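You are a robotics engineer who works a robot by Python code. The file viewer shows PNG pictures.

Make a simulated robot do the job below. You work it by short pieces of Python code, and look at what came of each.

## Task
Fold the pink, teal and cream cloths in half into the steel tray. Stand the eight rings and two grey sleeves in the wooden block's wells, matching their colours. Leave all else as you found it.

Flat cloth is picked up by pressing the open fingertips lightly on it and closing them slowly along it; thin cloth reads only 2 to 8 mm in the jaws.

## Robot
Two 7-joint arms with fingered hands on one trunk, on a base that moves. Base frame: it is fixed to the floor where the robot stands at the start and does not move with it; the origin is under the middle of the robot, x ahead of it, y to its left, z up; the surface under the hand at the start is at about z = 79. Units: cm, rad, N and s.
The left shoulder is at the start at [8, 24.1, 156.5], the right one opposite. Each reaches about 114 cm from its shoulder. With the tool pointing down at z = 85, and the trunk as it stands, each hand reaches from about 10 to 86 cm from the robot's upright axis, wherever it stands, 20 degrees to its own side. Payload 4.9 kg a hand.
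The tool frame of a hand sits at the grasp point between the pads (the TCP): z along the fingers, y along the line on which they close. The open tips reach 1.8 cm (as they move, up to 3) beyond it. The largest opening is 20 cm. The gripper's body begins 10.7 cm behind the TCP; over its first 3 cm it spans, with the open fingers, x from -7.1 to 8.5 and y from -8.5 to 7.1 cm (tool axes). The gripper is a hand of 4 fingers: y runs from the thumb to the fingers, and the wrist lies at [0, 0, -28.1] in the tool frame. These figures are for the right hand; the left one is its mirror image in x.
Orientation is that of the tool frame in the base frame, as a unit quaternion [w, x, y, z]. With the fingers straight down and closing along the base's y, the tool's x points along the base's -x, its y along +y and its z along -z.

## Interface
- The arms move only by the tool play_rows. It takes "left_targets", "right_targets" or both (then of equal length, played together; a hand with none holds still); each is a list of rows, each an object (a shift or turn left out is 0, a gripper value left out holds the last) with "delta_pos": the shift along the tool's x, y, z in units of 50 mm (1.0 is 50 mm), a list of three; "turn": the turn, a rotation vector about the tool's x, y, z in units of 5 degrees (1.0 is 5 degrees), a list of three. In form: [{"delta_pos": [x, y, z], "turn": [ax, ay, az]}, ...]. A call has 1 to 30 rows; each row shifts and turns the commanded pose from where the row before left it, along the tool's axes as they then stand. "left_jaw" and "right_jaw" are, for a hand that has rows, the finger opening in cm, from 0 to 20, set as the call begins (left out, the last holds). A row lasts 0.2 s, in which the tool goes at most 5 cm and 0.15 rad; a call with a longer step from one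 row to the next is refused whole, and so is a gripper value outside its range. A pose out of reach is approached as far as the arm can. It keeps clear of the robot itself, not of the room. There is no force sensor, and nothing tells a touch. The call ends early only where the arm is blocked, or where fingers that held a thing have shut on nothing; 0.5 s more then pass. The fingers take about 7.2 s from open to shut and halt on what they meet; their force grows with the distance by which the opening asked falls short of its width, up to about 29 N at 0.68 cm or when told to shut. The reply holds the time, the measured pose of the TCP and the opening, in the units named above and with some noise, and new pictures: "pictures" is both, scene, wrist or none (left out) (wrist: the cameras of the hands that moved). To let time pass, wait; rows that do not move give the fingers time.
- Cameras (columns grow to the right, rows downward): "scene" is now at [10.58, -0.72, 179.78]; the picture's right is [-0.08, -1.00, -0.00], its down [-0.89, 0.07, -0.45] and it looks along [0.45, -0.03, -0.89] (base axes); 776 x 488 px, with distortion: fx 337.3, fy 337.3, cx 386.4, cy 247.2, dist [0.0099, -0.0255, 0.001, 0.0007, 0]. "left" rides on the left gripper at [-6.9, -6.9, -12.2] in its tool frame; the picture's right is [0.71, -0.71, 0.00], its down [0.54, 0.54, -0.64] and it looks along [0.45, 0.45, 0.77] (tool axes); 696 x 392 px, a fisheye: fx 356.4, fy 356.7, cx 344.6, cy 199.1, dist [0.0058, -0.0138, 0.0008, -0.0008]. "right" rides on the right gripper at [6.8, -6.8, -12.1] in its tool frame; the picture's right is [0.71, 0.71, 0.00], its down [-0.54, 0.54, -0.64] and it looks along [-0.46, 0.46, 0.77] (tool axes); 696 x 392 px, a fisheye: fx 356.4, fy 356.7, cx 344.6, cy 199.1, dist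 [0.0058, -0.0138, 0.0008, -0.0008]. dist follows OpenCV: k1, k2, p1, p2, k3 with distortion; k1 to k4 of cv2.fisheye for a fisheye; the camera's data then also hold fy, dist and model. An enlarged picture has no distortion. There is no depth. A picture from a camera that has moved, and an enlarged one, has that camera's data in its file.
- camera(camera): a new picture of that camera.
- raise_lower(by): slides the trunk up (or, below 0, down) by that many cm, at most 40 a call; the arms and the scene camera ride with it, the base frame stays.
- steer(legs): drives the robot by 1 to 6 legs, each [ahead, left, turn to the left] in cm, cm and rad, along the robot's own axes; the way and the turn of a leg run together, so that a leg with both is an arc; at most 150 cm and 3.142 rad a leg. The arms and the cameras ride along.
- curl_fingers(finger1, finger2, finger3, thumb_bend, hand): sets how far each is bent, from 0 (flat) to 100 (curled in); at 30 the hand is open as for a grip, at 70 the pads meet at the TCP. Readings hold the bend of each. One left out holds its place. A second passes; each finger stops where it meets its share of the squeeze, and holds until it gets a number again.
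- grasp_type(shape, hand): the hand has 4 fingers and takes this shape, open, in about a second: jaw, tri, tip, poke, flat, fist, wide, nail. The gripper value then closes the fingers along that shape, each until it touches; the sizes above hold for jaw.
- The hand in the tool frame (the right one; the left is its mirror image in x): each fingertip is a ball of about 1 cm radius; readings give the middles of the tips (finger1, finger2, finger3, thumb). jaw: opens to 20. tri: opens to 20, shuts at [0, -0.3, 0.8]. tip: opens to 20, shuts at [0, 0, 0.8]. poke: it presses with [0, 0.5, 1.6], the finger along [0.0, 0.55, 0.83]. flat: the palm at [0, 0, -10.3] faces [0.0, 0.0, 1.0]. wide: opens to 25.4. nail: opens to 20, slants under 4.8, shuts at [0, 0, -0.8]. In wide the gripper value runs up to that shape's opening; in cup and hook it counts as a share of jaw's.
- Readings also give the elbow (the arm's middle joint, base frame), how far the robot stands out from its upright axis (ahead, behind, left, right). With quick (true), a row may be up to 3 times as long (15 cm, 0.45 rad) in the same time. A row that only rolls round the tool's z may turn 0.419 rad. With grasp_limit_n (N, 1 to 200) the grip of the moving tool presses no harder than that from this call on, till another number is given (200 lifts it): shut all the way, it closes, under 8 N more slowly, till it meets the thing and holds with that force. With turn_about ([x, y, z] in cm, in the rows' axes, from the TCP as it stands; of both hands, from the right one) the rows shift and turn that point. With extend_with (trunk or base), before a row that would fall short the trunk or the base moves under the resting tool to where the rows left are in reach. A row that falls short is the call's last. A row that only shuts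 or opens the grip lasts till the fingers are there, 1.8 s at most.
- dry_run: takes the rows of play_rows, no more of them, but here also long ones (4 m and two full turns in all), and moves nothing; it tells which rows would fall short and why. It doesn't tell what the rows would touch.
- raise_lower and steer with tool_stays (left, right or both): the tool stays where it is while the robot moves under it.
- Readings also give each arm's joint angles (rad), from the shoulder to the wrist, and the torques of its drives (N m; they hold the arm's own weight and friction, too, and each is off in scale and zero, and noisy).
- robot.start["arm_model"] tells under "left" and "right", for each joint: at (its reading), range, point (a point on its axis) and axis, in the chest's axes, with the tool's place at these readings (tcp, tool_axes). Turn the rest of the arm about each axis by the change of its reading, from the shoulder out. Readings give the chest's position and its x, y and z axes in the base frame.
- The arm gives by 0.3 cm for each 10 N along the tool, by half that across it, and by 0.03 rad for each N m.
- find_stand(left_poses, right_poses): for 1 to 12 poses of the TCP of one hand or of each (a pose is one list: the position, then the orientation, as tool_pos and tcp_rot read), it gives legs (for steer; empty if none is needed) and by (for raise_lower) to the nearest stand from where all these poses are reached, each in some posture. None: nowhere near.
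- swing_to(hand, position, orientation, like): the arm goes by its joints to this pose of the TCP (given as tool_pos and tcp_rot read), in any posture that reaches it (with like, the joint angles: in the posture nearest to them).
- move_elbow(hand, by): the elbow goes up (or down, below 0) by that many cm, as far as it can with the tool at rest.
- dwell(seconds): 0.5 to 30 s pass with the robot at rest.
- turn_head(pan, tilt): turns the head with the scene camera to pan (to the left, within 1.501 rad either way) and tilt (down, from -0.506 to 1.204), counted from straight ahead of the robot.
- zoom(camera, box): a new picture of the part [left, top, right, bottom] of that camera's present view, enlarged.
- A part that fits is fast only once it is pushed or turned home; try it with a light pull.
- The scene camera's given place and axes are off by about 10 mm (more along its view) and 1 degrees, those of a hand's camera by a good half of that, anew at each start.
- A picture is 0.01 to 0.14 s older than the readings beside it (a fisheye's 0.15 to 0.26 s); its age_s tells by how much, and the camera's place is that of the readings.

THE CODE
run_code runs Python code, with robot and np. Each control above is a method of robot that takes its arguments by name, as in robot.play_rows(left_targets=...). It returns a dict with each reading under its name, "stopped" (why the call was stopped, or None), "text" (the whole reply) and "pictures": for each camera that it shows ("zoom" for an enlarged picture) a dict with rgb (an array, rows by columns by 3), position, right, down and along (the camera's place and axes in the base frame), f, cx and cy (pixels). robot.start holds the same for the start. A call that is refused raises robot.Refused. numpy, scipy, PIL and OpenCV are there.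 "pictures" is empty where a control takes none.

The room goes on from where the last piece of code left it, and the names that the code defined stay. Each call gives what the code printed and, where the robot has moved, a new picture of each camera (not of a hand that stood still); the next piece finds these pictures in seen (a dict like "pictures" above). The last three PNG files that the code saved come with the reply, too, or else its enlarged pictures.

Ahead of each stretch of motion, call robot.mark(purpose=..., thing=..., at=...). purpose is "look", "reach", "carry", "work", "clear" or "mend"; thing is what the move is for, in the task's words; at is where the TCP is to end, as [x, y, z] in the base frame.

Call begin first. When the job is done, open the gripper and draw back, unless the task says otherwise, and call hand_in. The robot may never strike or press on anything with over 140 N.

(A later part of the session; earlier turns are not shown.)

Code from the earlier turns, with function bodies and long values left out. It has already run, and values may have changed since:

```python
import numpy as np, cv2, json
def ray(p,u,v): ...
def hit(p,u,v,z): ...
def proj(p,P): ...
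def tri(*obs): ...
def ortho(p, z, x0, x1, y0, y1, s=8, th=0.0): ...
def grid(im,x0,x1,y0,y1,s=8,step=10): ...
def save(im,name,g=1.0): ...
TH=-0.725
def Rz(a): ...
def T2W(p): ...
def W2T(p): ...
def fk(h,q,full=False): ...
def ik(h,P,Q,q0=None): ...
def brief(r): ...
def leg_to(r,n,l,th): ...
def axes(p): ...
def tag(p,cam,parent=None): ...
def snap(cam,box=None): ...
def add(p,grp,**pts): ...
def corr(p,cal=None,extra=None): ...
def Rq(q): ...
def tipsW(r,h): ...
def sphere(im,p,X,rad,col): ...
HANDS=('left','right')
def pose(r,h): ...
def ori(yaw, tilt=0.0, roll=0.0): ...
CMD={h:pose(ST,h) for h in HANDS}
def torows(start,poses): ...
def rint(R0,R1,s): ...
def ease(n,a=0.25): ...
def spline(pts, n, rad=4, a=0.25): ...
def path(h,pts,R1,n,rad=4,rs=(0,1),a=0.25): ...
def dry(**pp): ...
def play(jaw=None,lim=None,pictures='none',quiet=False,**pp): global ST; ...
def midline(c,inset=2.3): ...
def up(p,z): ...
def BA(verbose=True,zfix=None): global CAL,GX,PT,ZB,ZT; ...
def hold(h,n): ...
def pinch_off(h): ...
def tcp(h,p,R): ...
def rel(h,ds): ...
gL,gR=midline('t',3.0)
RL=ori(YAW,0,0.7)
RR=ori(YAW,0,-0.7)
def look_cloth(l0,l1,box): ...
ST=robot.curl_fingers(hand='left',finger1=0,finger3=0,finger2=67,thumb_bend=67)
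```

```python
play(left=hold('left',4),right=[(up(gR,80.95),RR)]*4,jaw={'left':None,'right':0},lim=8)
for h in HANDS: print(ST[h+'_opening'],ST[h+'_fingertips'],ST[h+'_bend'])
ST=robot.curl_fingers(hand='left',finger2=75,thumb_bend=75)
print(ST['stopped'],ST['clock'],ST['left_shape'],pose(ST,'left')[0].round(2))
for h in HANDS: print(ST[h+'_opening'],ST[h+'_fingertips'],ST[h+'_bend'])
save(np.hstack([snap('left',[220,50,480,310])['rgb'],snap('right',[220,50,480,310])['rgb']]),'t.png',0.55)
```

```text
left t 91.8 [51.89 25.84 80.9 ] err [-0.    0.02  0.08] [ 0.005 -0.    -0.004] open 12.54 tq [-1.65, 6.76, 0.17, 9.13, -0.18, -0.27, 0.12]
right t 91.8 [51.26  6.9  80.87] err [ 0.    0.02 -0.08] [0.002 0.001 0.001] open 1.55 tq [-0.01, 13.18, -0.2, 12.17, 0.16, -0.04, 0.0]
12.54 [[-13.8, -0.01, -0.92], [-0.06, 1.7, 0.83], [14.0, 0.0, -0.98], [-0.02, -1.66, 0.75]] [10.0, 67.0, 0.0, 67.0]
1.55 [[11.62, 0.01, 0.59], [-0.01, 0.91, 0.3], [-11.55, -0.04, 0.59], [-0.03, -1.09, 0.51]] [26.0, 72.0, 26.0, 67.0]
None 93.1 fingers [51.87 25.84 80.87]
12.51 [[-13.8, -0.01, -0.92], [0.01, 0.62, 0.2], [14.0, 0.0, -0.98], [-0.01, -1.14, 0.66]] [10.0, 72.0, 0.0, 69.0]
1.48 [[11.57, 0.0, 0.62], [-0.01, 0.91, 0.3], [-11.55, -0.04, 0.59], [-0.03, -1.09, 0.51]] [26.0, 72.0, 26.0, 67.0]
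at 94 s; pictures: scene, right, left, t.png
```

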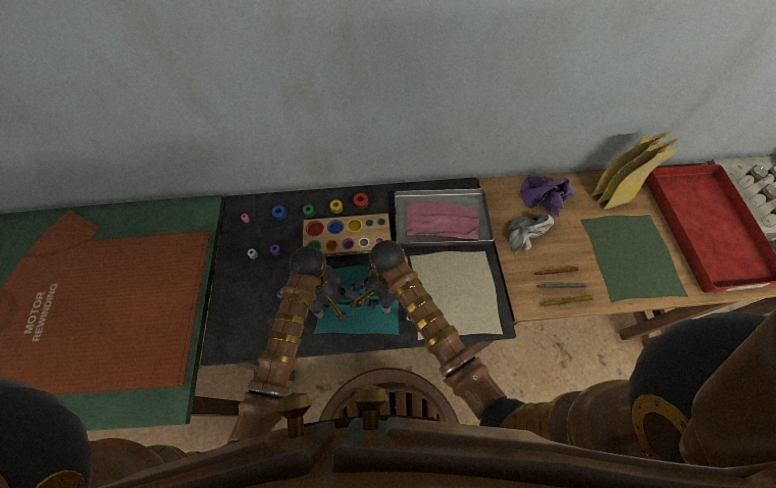

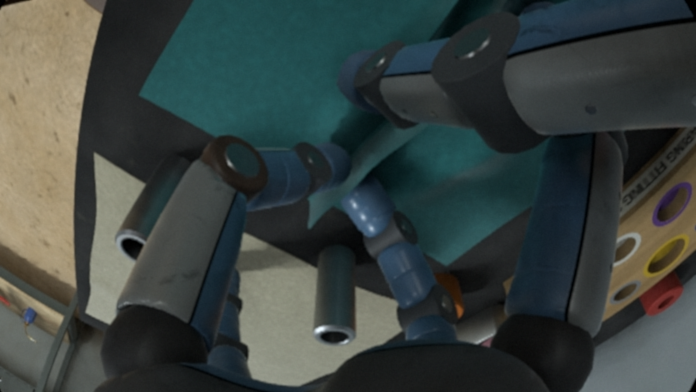

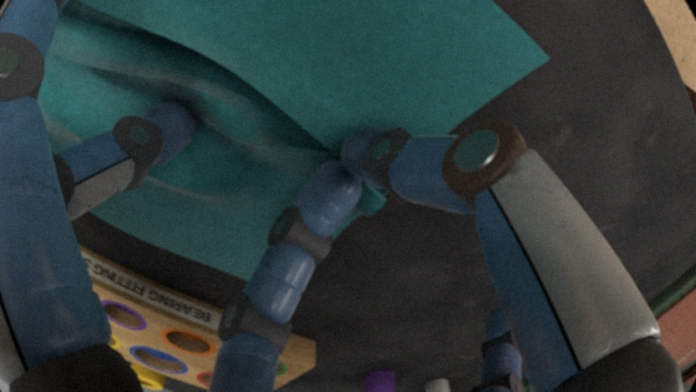

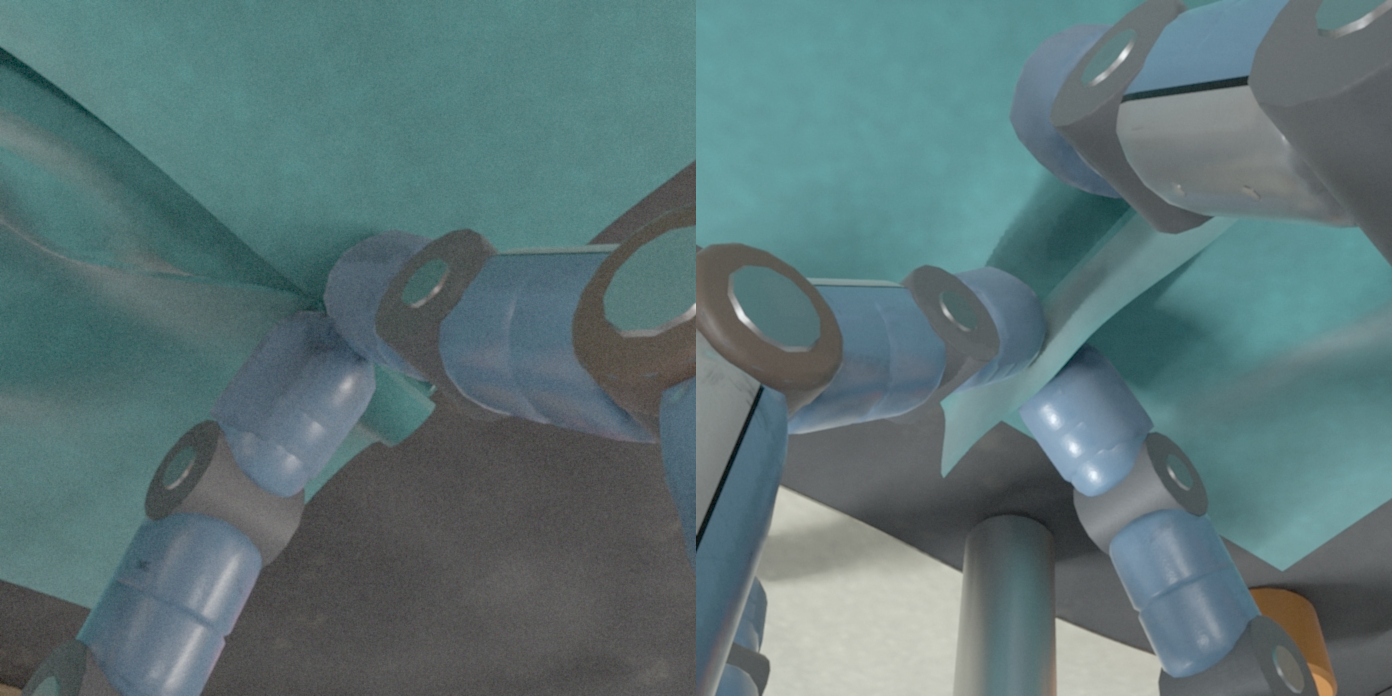

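```python
robot.mark(purpose='work',thing='teal cloth',at=T2W(up(gL,99)).tolist())
play(left=path('left',[up(gL,83.7)],RL,5,a=0.45),right=path('right',[up(gR,83.7)],RR,5,a=0.45))
for h in HANDS: print(ST[h+'_fingertips'],ST[h+'_bend'])
save(np.hstack([snap('left',[200,20,500,320])['rgb'],snap('right',[200,20,500,320])['rgb']]),'t.png',0.6)
look_cloth(-3,35,[295,240,435,360])
```

```text
left t 95.1 [51.87 25.79 83.72] err [-0.02 -0.02  0.02] [ 0.005 -0.    -0.004] open 12.51 tq [-0.64, 7.6, 0.81, 9.34, -0.23, -0.16, 0.02]
right t 95.1 [51.24  6.92 83.57] err [-0.02  0.04 -0.13] [ 0.001 -0.001  0.001] open 1.44 tq [0.61, 12.46, -0.39, 12.35, -0.01, -0.12, 0.02]
[[-13.8, -0.01, -0.92], [0.05, 0.27, 0.14], [14.0, 0.0, -0.98], [-0.01, -1.23, 0.84]] [10.0, 73.0, 0.0, 69.0]
[[11.57, 0.0, 0.62], [0.02, 0.9, 0.35], [-11.55, -0.04, 0.59], [-0.03, -1.09, 0.51]] [26.0, 72.0, 26.0, 67.0]
at 95 s; pictures: scene, right, left, t.png, o.png
```

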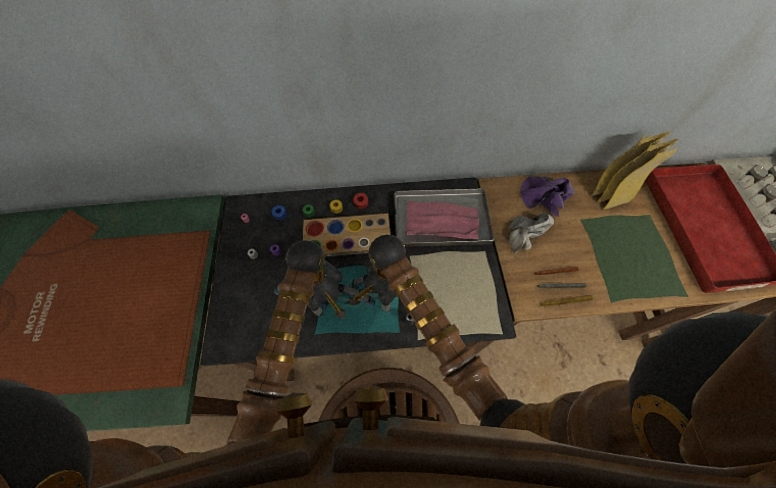

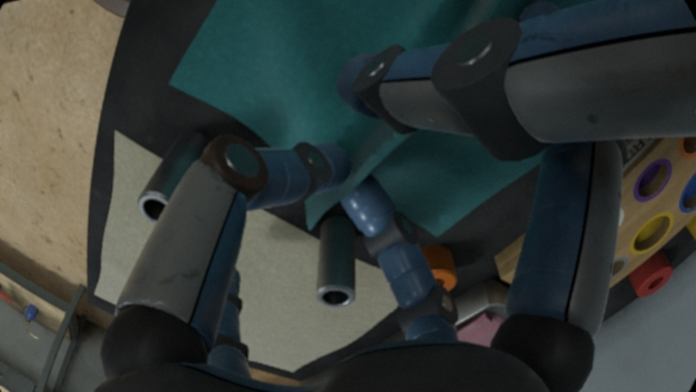

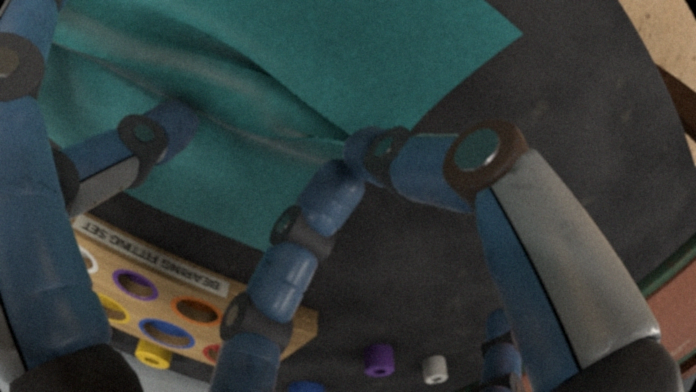

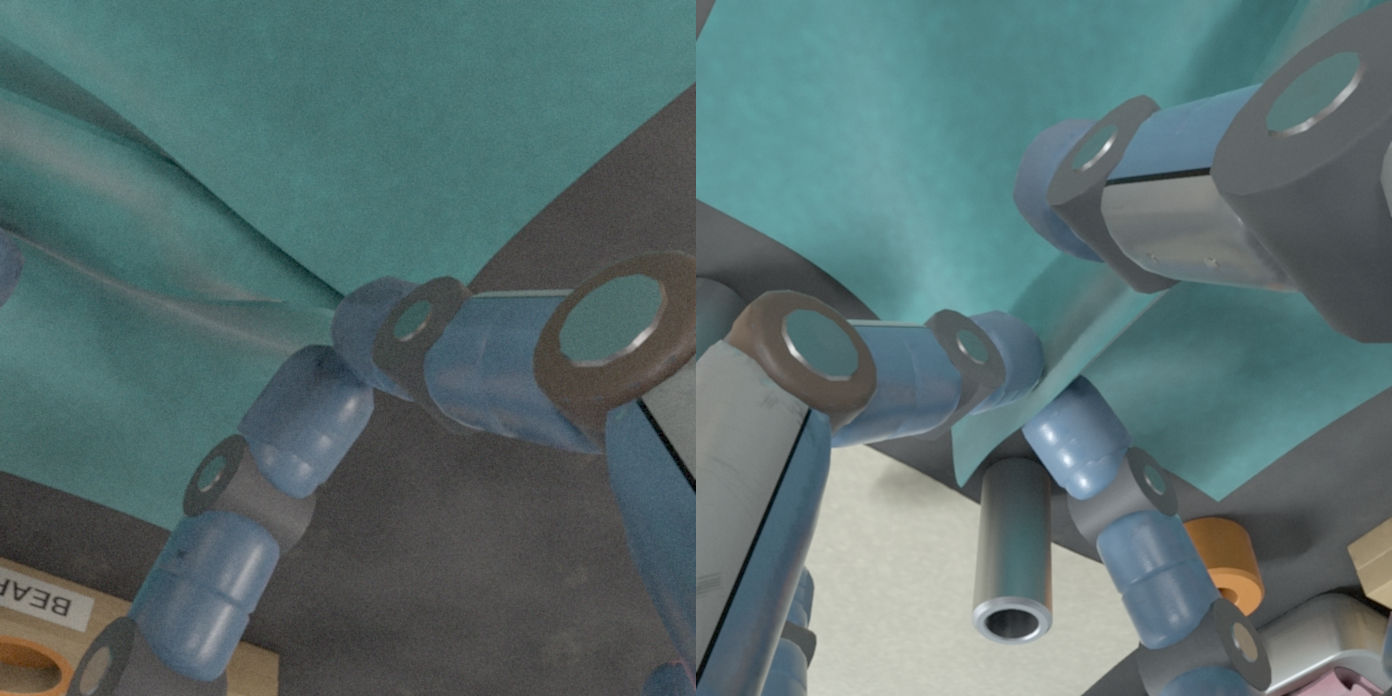

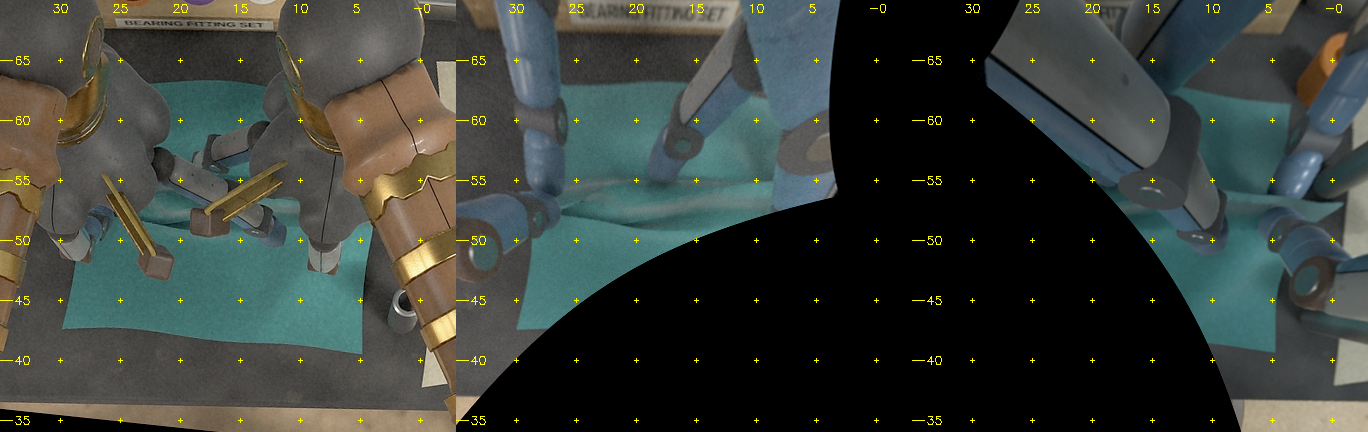

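```python
robot.mark(purpose='mend',thing='teal cloth',at=T2W([52.3,25.4,80.85]).tolist())
g=np.array([52.3,25.5,0])
pl=path('left',[up(g,83.4)],RL,7,a=0.4);pl+=[(up(g,83.4+(80.82-83.4)*x),RL) for x in ease(6,0.45)]
play(left=pl,jaw=5.6)
print(ST['left_shape'],ST['left_fingertips'],ST['left_bend'])
save(snap('left',[200,20,500,320])['rgb'],'t.png',0.6)
```

```text
left t 98.6 [52.3  25.53 80.97] err [0.   0.03 0.15] [ 0.005 -0.    -0.004] open 5.4 tq [-1.8, 8.33, 0.82, 8.35, -0.09, 0.07, 0.08]
tip [[-14.66, 0.08, -1.28], [0.05, 3.75, 0.93], [14.55, 0.03, -1.34], [0.05, -3.75, 0.84]] [0.0, 59.0, 0.0, 59.0]
at 99 s; pictures: scene, left, t.png
```

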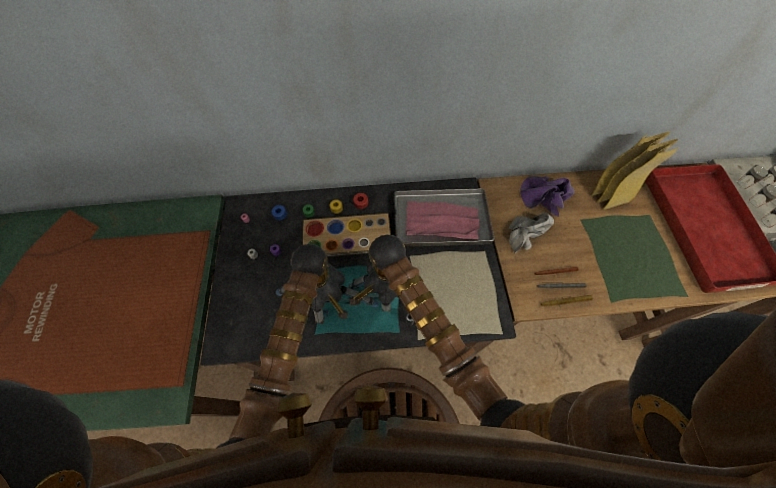

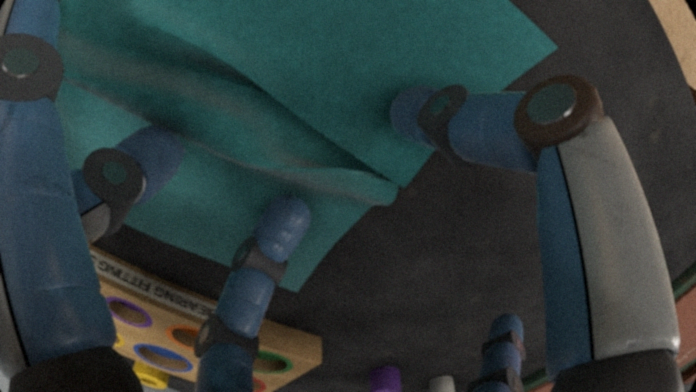

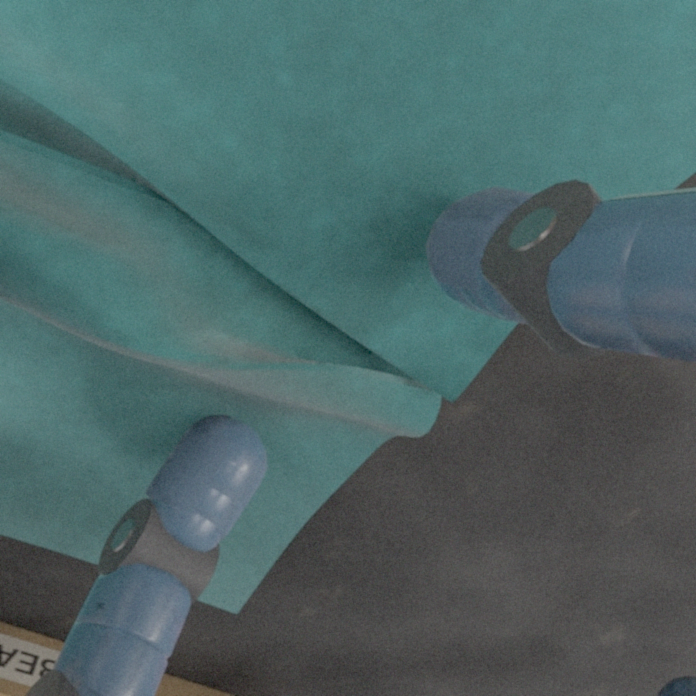

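```python
play(left=hold('left',4),jaw=12.0)
print(ST['left_shape'],ST['left_fingertips'],ST['left_bend'])
look_cloth(-3,35,[295,240,435,360])
```

```text
left t 100.4 [52.31 25.53 80.93] err [0.01 0.03 0.11] [ 0.006 -0.003 -0.006] open 11.95 tq [-1.18, 7.88, 0.76, 8.51, -0.23, -0.03, 0.09]
tip [[-14.66, 0.08, -1.28], [-0.08, 6.88, 0.75], [14.55, 0.03, -1.34], [0.04, -7.0, 0.86]] [0.0, 46.0, 0.0, 46.0]
at 100 s; pictures: scene, left, o.png
```

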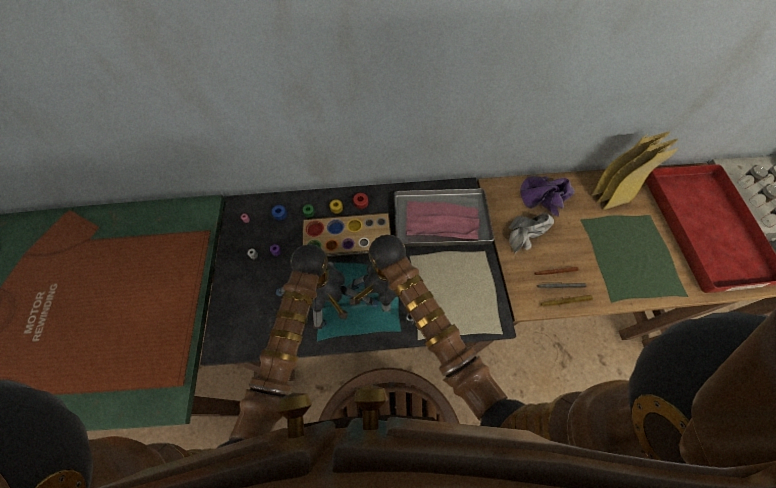

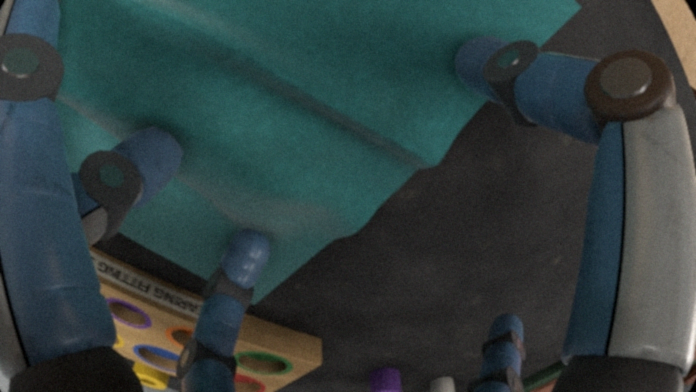

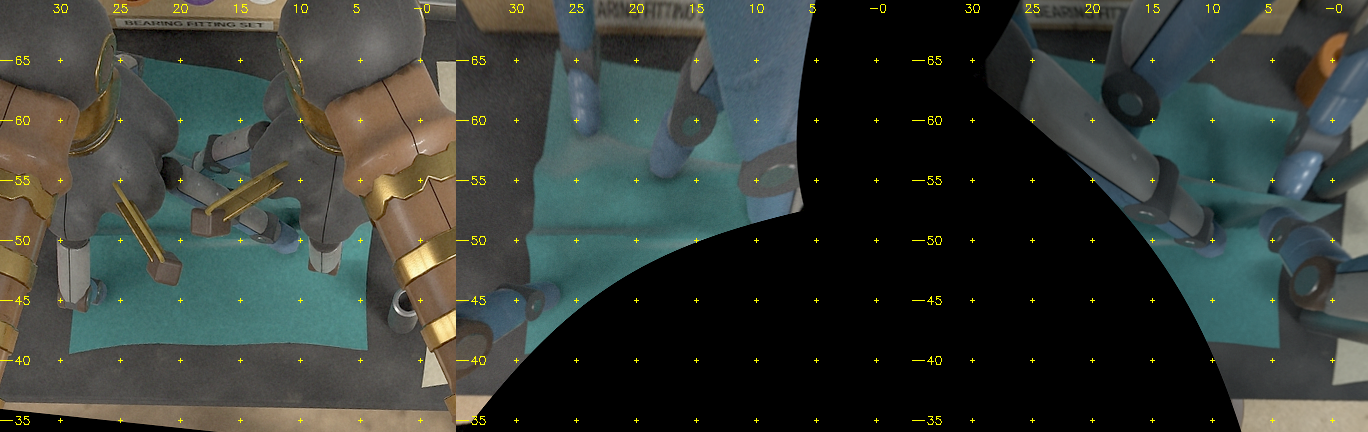

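```python
play(left=hold('left',2),jaw=14.0)
l_=snap('left');save(grid(ortho(corr(l_),ZT,34,70,5,35,16,TH),34,70,5,35,16,5),'o.png',0.6)
zt=snap('scene',[295,240,435,360]);save(grid(ortho(corr(zt),ZT,34,70,0,35,16,TH),34,70,0,35,16,5),'o2.png',0.6)
```

```text
left t 101.4 [52.3  25.53 80.89] err [0.   0.03 0.07] [ 0.005 -0.    -0.004] open 14.1 tq [-1.63, 8.6, -0.02, 8.55, -0.2, -0.15, 0.08]
at 101 s; pictures: scene, left, o.png, o2.png
```

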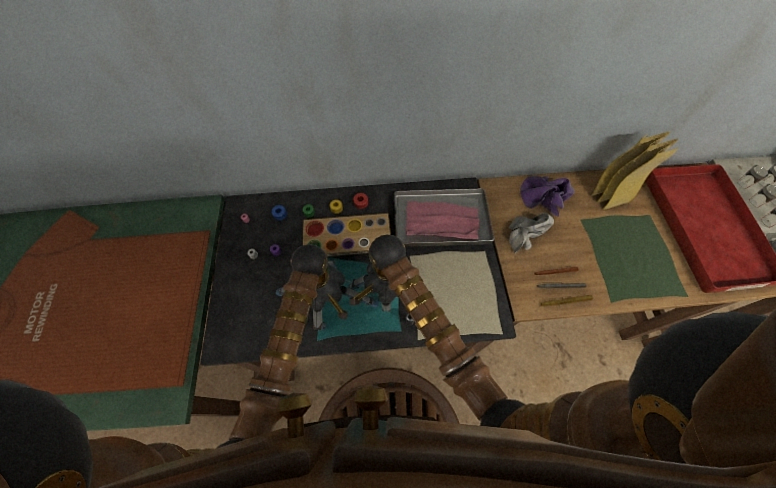

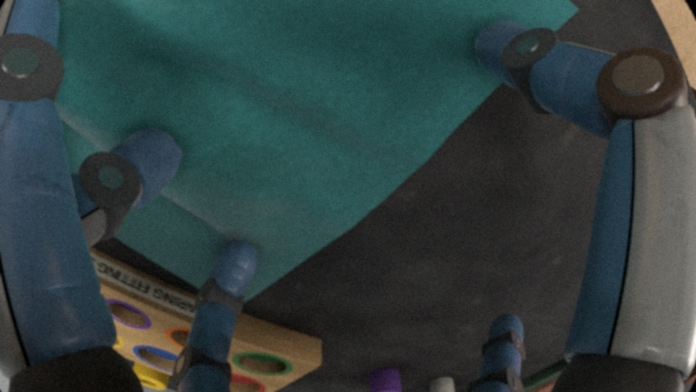

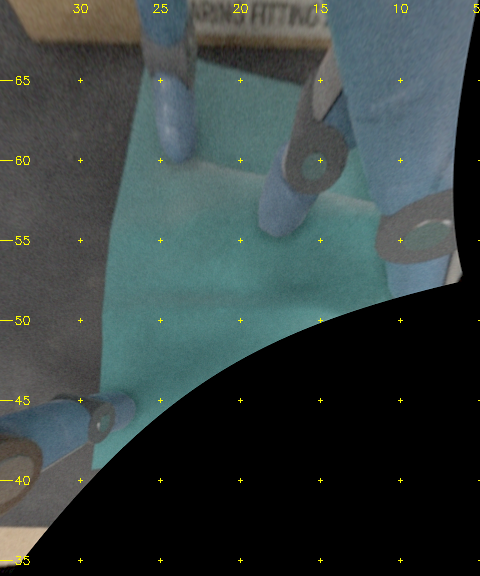

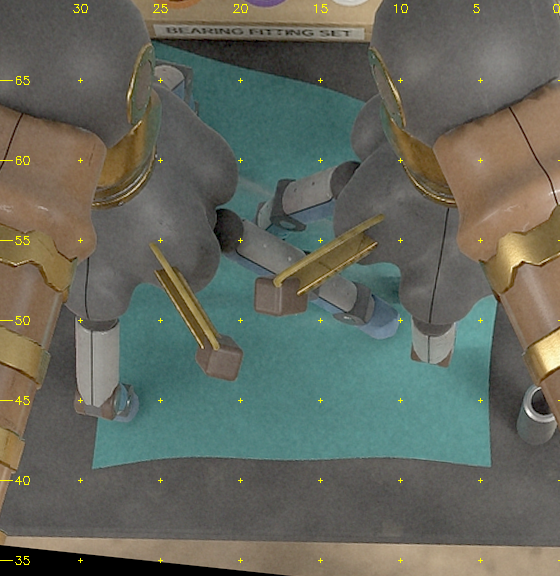

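```python
gL=np.array([54.05,25.1,0]);gR=np.array([52.6,6.9,0])
RL=ori(-107,0,0.7);RR=ori(-104,0,-0.7)
P0=CMD['left'][0]
pl=[(up(P0,81.6),CMD['left'][1]),(up(P0,82.2),CMD['left'][1])]
P,s=spline([up(P0,82.2),up(gL,82.4)],13,a=0.4);pl+=[(p,rint(CMD['left'][1],RL,x)) for p,x in zip(P,s)]
pl+=[(up(gL,82.4+(80.82-82.4)*x),RL) for x in ease(5,0.45)]
pr=path('right',[up(gR,83.7)],RR,8,a=0.4);pr+=[pr[-1]]*(len(pl)-8)
robot.mark(purpose='mend',thing='teal cloth',at=T2W(up(gL,80.85)).tolist())
# the jaw value is set as a call begins, so the tips leave the cloth in a call of their own
play(left=pl[:2],right=pr[:2],quiet=True)
play(left=pl[2:],right=pr[2:],jaw={'left':5.2,'right':None},lim=8)
for h in HANDS: print(ST[h+'_fingertips'],ST[h+'_bend'])
look_cloth(-3,35,[295,240,435,360])
```

```text
left t 106.5 [53.98 25.11 80.93] err [-0.07  0.01  0.11] [ 0.003  0.001 -0.002] open 5.25 tq [-1.57, 10.3, 0.35, 8.82, -0.1, 0.16, 0.15]
right t 106.5 [52.56  6.92 83.62] err [-0.04  0.02 -0.08] [-0.001 -0.005  0.002] open 1.44 tq [-0.21, 14.33, 0.04, 11.94, 0.13, -0.06, 0.05]
[[-14.66, 0.08, -1.28], [-0.07, 3.57, 0.86], [14.21, 0.03, -1.08], [-0.02, -3.52, 0.82]] [0.0, 60.0, 0.0, 60.0]
[[11.57, 0.0, 0.62], [0.02, 0.9, 0.35], [-11.55, -0.04, 0.59], [-0.03, -1.09, 0.51]] [26.0, 72.0, 26.0, 67.0]
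at 107 s; pictures: scene, right, left, o.png
```

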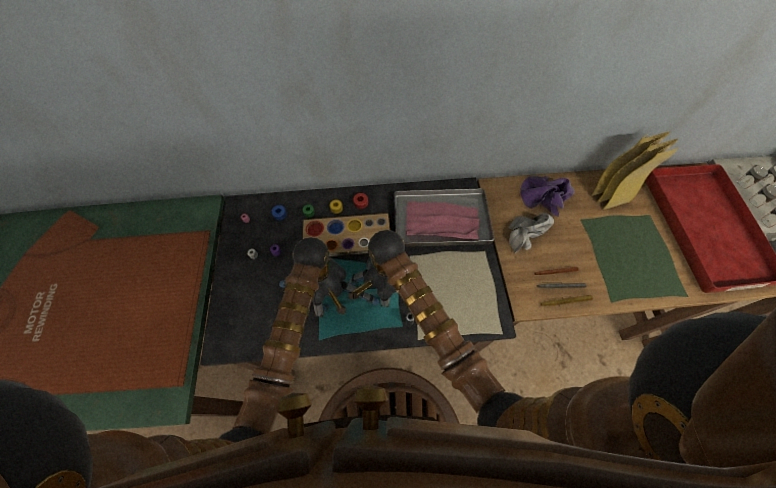

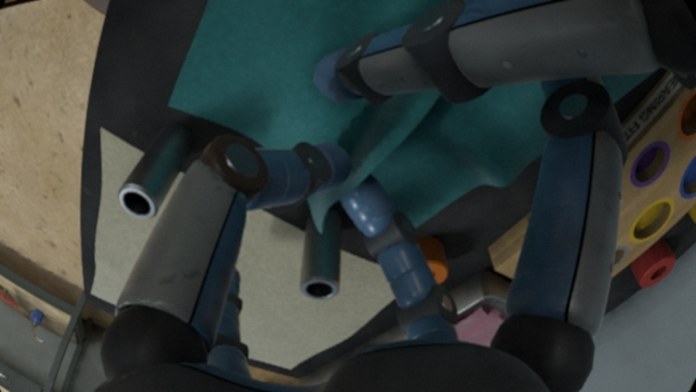

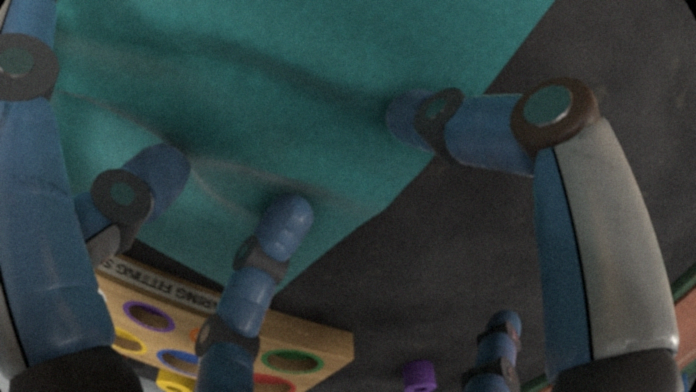

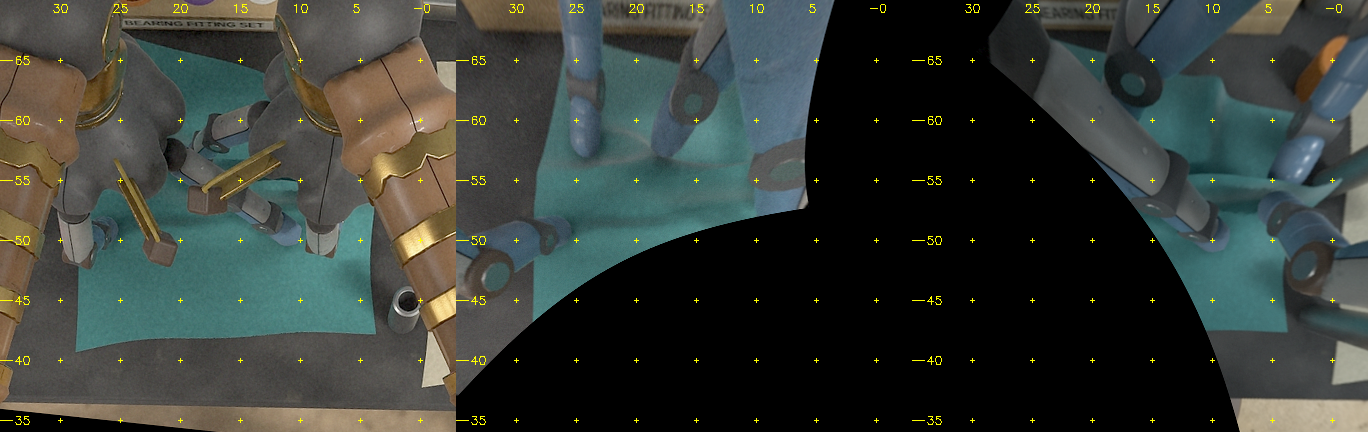

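```python
robot.mark(purpose='work',thing='teal cloth',at=T2W(up(gL,80.85)).tolist())
play(left=hold('left',10),jaw=1.3,lim=3)
for h in HANDS: print(ST[h+'_opening'],ST[h+'_fingertips'],ST[h+'_bend'])
save(snap('left',[220,50,480,310])['rgb'],'t.png',0.55)
```

```text
left t 110.3 [54.01 25.15 80.88] err [-0.04  0.05  0.06] [ 0.003  0.001 -0.002] open 3.03 tq [-1.83, 9.4, 0.06, 9.6, -0.32, -0.1, 0.06]
3.03 [[-13.21, -0.01, -0.2], [0.03, 2.11, 0.59], [13.18, 0.02, -0.28], [0.01, -2.23, 0.74]] [15.0, 66.0, 15.0, 64.0]
1.44 [[11.57, 0.0, 0.62], [0.02, 0.9, 0.35], [-11.55, -0.04, 0.59], [-0.03, -1.09, 0.51]] [26.0, 72.0, 26.0, 67.0]
at 110 s; pictures: scene, left, t.png
```

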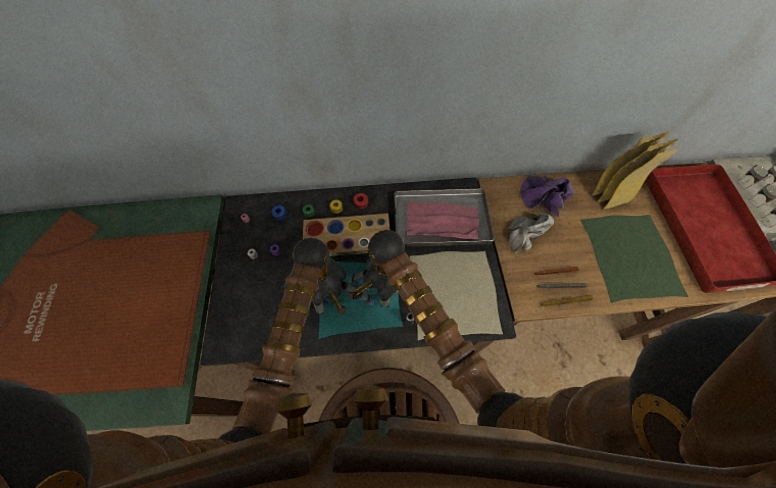

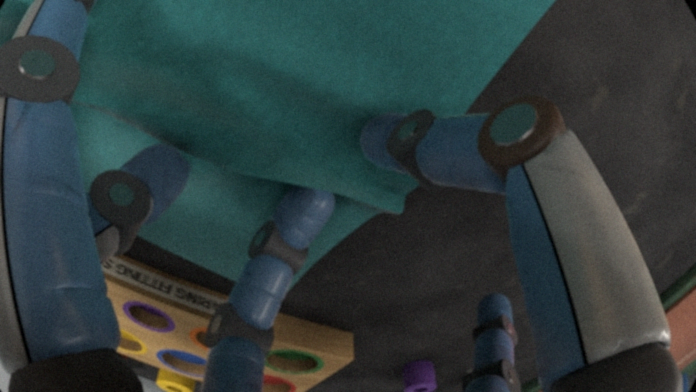

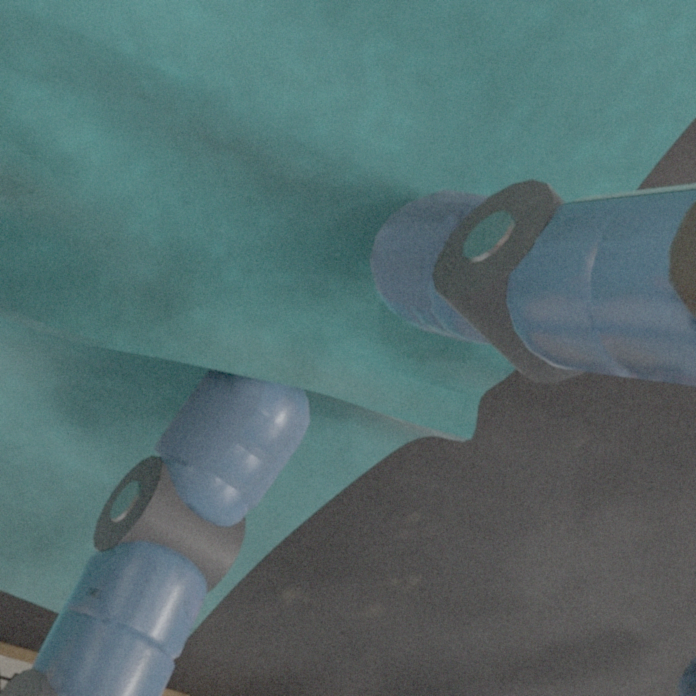

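```python
ST=robot.curl_fingers(hand='left',finger2=68,thumb_bend=68)
print(ST['stopped'],ST['clock'],ST['left_shape'],pose(ST,'left')[0].round(2))
for h in HANDS: print(ST[h+'_opening'],ST[h+'_fingertips'],ST[h+'_bend'])
save(snap('left',[260,70,460,270])['rgb'],'t.png',0.55)
```

```text
None 111.6 fingers [54.01 25.15 80.88]
11.84 [[-13.21, -0.01, -0.2], [-0.02, 1.91, 0.59], [13.18, 0.02, -0.28], [-0.03, -1.87, 0.59]] [15.0, 67.0, 15.0, 65.0]
1.44 [[11.57, 0.0, 0.62], [0.02, 0.9, 0.35], [-11.55, -0.04, 0.59], [-0.03, -1.09, 0.51]] [26.0, 72.0, 26.0, 67.0]
at 112 s; pictures: scene, left, t.png
```

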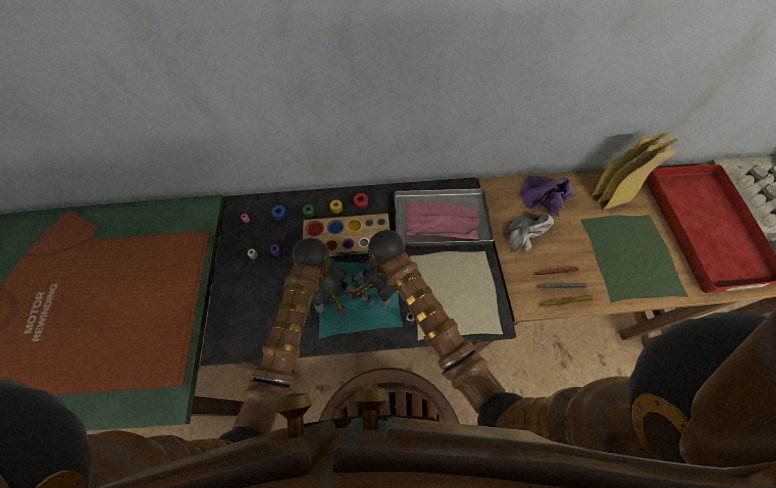

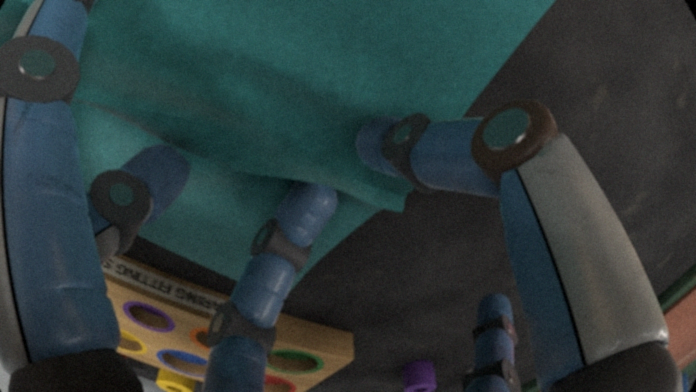

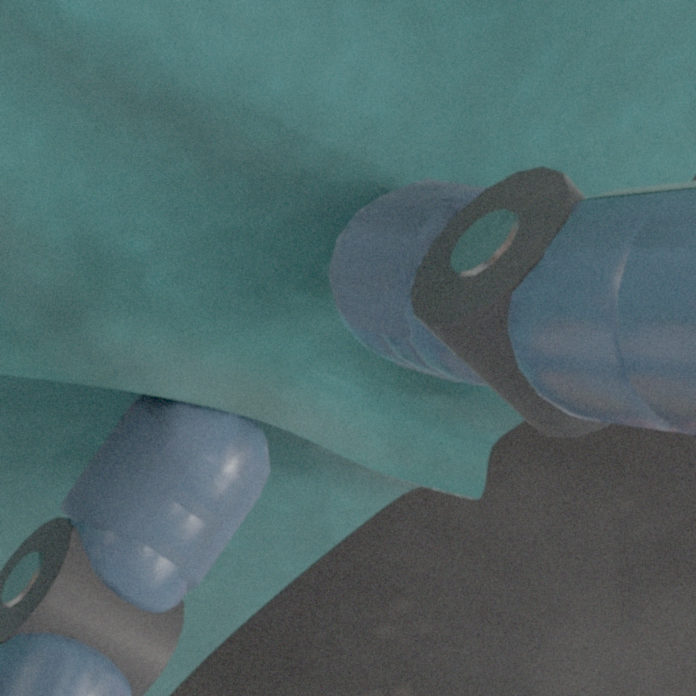

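```python
play(left=[(up(gL,80.68),RL)]*6,jaw=0,lim=8)
for h in HANDS: print(ST[h+'_opening'],ST[h+'_fingertips'],ST[h+'_bend'])
save(snap('left',[260,70,460,270])['rgb'],'t.png',0.55)
```

```text
left t 113.3 [54.04 25.12 80.75] err [-0.01  0.02  0.07] [ 0.003  0.001 -0.002] open 0.96 tq [-1.45, 9.19, 0.79, 8.92, -0.23, -0.22, 0.07]
0.96 [[-12.86, 0.01, -0.08], [0.02, 0.84, 0.49], [12.79, 0.0, -0.04], [0.0, -1.16, 0.65]] [18.0, 71.0, 18.0, 68.0]
1.44 [[11.57, 0.0, 0.62], [0.02, 0.9, 0.35], [-11.55, -0.04, 0.59], [-0.03, -1.09, 0.51]] [26.0, 72.0, 26.0, 67.0]
at 113 s; pictures: scene, left, t.png
```

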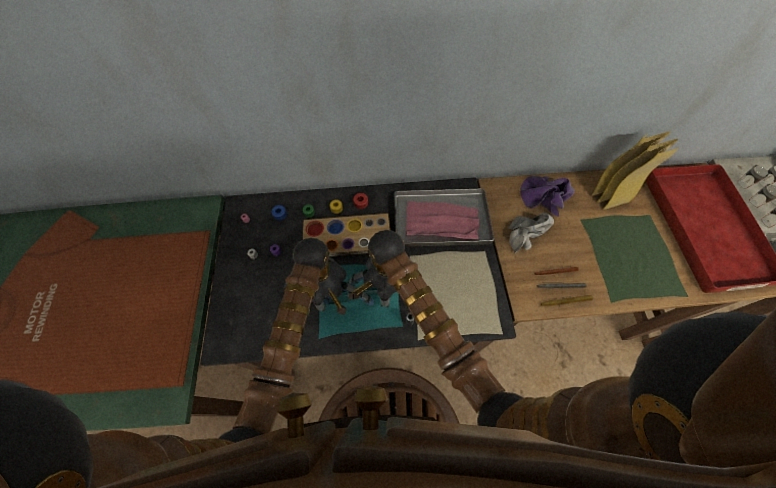

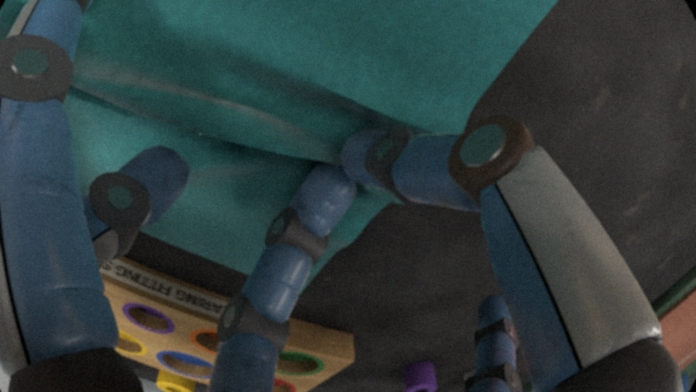

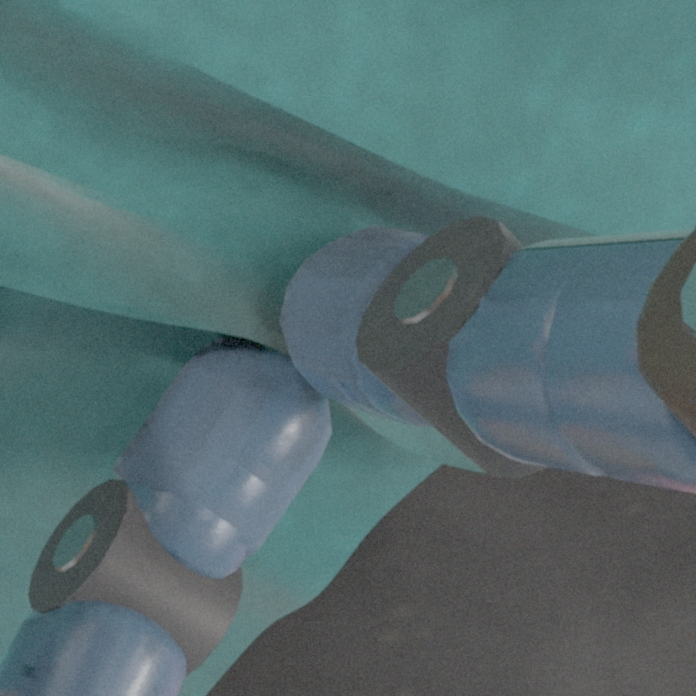

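```python
robot.mark(purpose='work',thing='teal cloth',at=T2W(up(gL,99)).tolist())
play(left=path('left',[up(gL,85)],RL,7,a=0.45),right=path('right',[up(gR,85.3)],RR,7,a=0.45))
for h in HANDS: print(ST[h+'_fingertips'],ST[h+'_bend'])
save(np.hstack([snap('left',[200,20,500,320])['rgb'],snap('right',[200,20,500,320])['rgb']]),'t.png',0.6)
```

```text
left t 115.2 [54.01 25.17 85.05] err [-0.04  0.07  0.05] [ 0.003  0.001 -0.002] open 0.93 tq [-1.88, 9.89, 0.3, 9.43, -0.25, -0.16, 0.11]
right t 115.2 [52.61  6.89 85.22] err [ 0.01 -0.01 -0.08] [ 0.001 -0.006  0.002] open 1.44 tq [-0.04, 14.75, -0.15, 11.77, 0.15, -0.04, 0.15]
[[-11.58, -0.01, 0.68], [0.02, 0.84, 0.49], [11.46, -0.04, 0.58], [0.0, -1.16, 0.65]] [26.0, 71.0, 27.0, 68.0]
[[11.57, 0.0, 0.62], [0.02, 0.9, 0.35], [-11.55, -0.04, 0.59], [-0.03, -1.09, 0.51]] [26.0, 72.0, 26.0, 67.0]
at 115 s; pictures: scene, right, left, t.png
```

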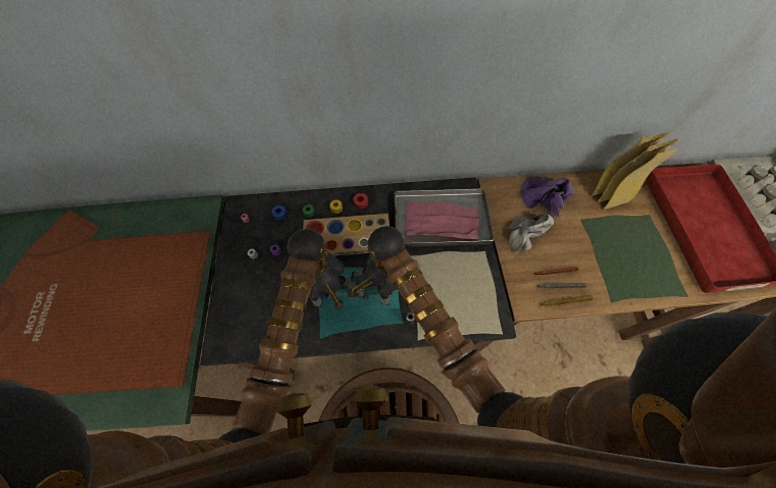

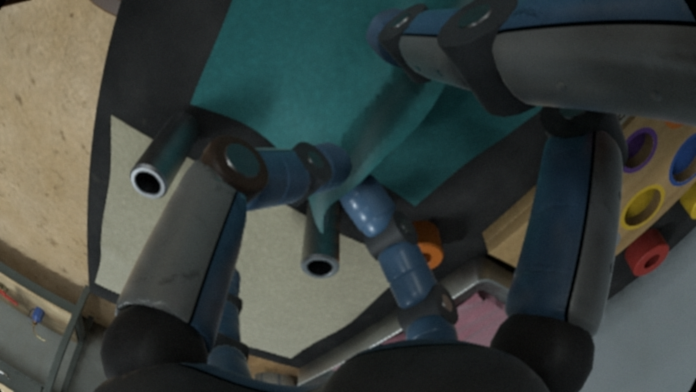

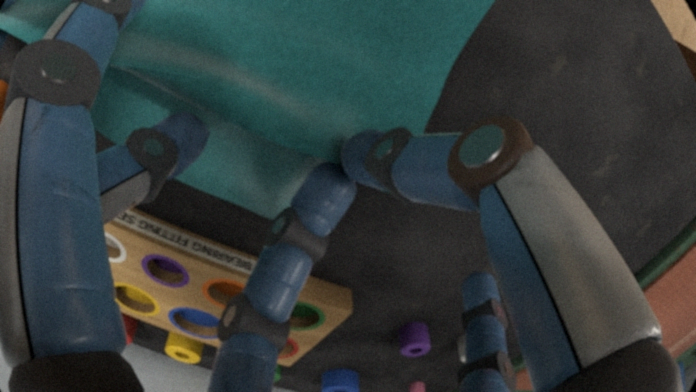

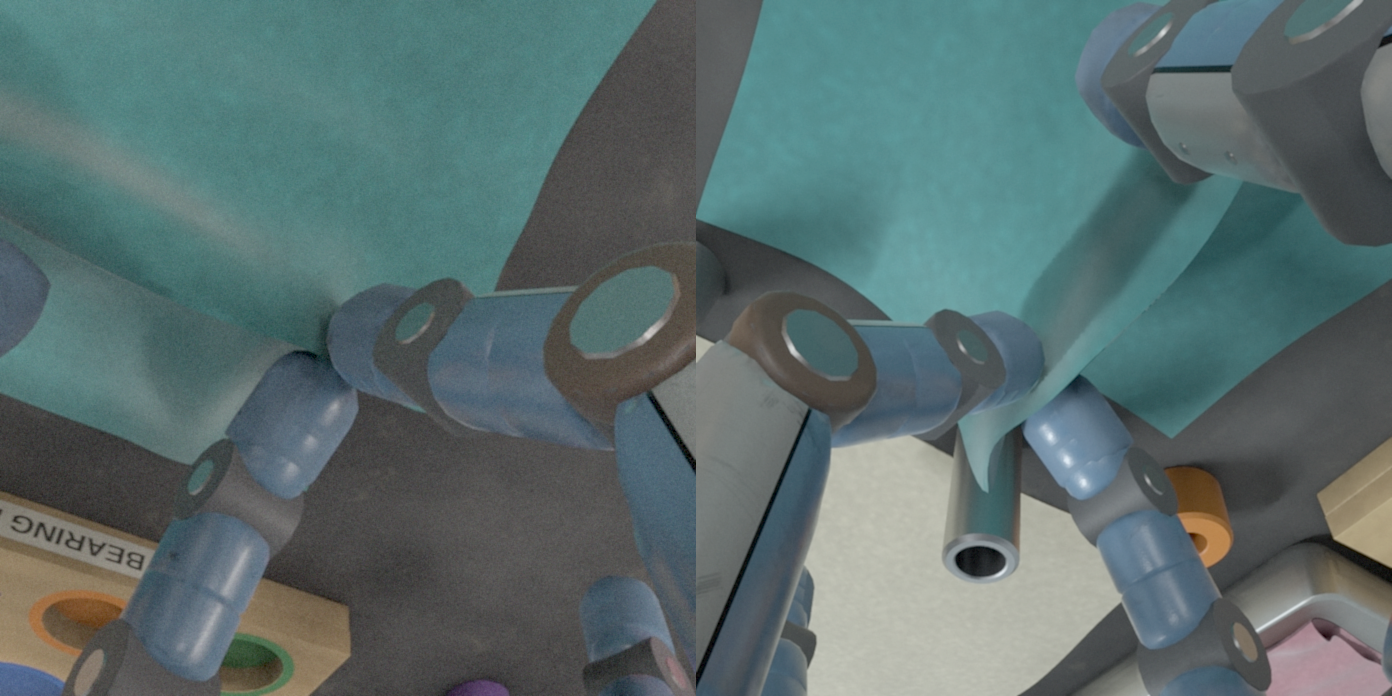

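```python
OFF={h:pinch_off(h) for h in HANDS};print(OFF)
RL2=ori(-103,-10,1.5);RR2=ori(-102,-10,-1.5)
sh=np.array([5,1,0])
pl=path('left',[up(gL+[0.5,1,0],93.5),tcp('left',up(gL+sh+[0,0.25,0],97.3),RL2)],RL2,12,rad=4,a=0.35);pr=path('right',[up(gR+[0.5,1,0],93),tcp('right',up(gR+sh,96.0),RR2)],RR2,12,rad=4,a=0.35)
r=robot.dry_run(left_targets=torows(CMD['left'],pl),right_targets=torows(CMD['right'],pr));print(r['text'][:300])
if r['text'].startswith('every row'):
    play(left=pl,right=pr)
    for h in HANDS: print(ST[h+'_fingertips'],ST[h+'_bend'])
    l_=snap('left',[130,0,470,220]);r_=snap('right',[260,0,520,250])
    save(np.hstack([l_['rgb'],r_['rgb']]),'t.png',0.55)
```

```text
{'left': array([ 0.01, -0.16,  0.57]), 'right': array([-0.005, -0.095,  0.43 ])}
every row is in reach
left fingertips at the last pose, as now bent (base frame): [[52.3, -26.2, 97.1], [62.2, -20.1, 97.6], [71.1, -12.8, 97.7], [61.1, -18.6, 97.2]]
right fingertips at the last pose, as now bent (base frame): [[57.7, -25.5, 95.4], [49.0, -33.0, 96.1], [39.1, -39.2, 96.1], [47.8, -
left t 118.0 [59.06 26.37 97.93] err [-0.04  0.05  0.04] [ 0.005 -0.    -0.003] open 0.93 tq [-1.62, 10.47, 0.13, 8.25, -0.24, 0.53, -0.01]
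right t 118.0 [57.64  7.98 96.37] err [ 0.01  0.06 -0.07] [ 0.    -0.    -0.001] open 1.44 tq [-0.77, 16.41, 0.03, 11.99, -0.21, 0.27, 0.18]
[[-11.58, -0.01, 0.68], [0.04, 0.75, 0.55], [11.46, -0.04, 0.58], [0.0, -1.16, 0.65]] [26.0, 72.0, 27.0, 68.0]
[[11.57, 0.0, 0.62], [0.02, 0.9, 0.35], [-11.55, -0.04, 0.59], [-0.03, -1.09, 0.51]] [26.0, 72.0, 26.0, 67.0]
at 119 s; pictures: scene, right, left, t.png
```

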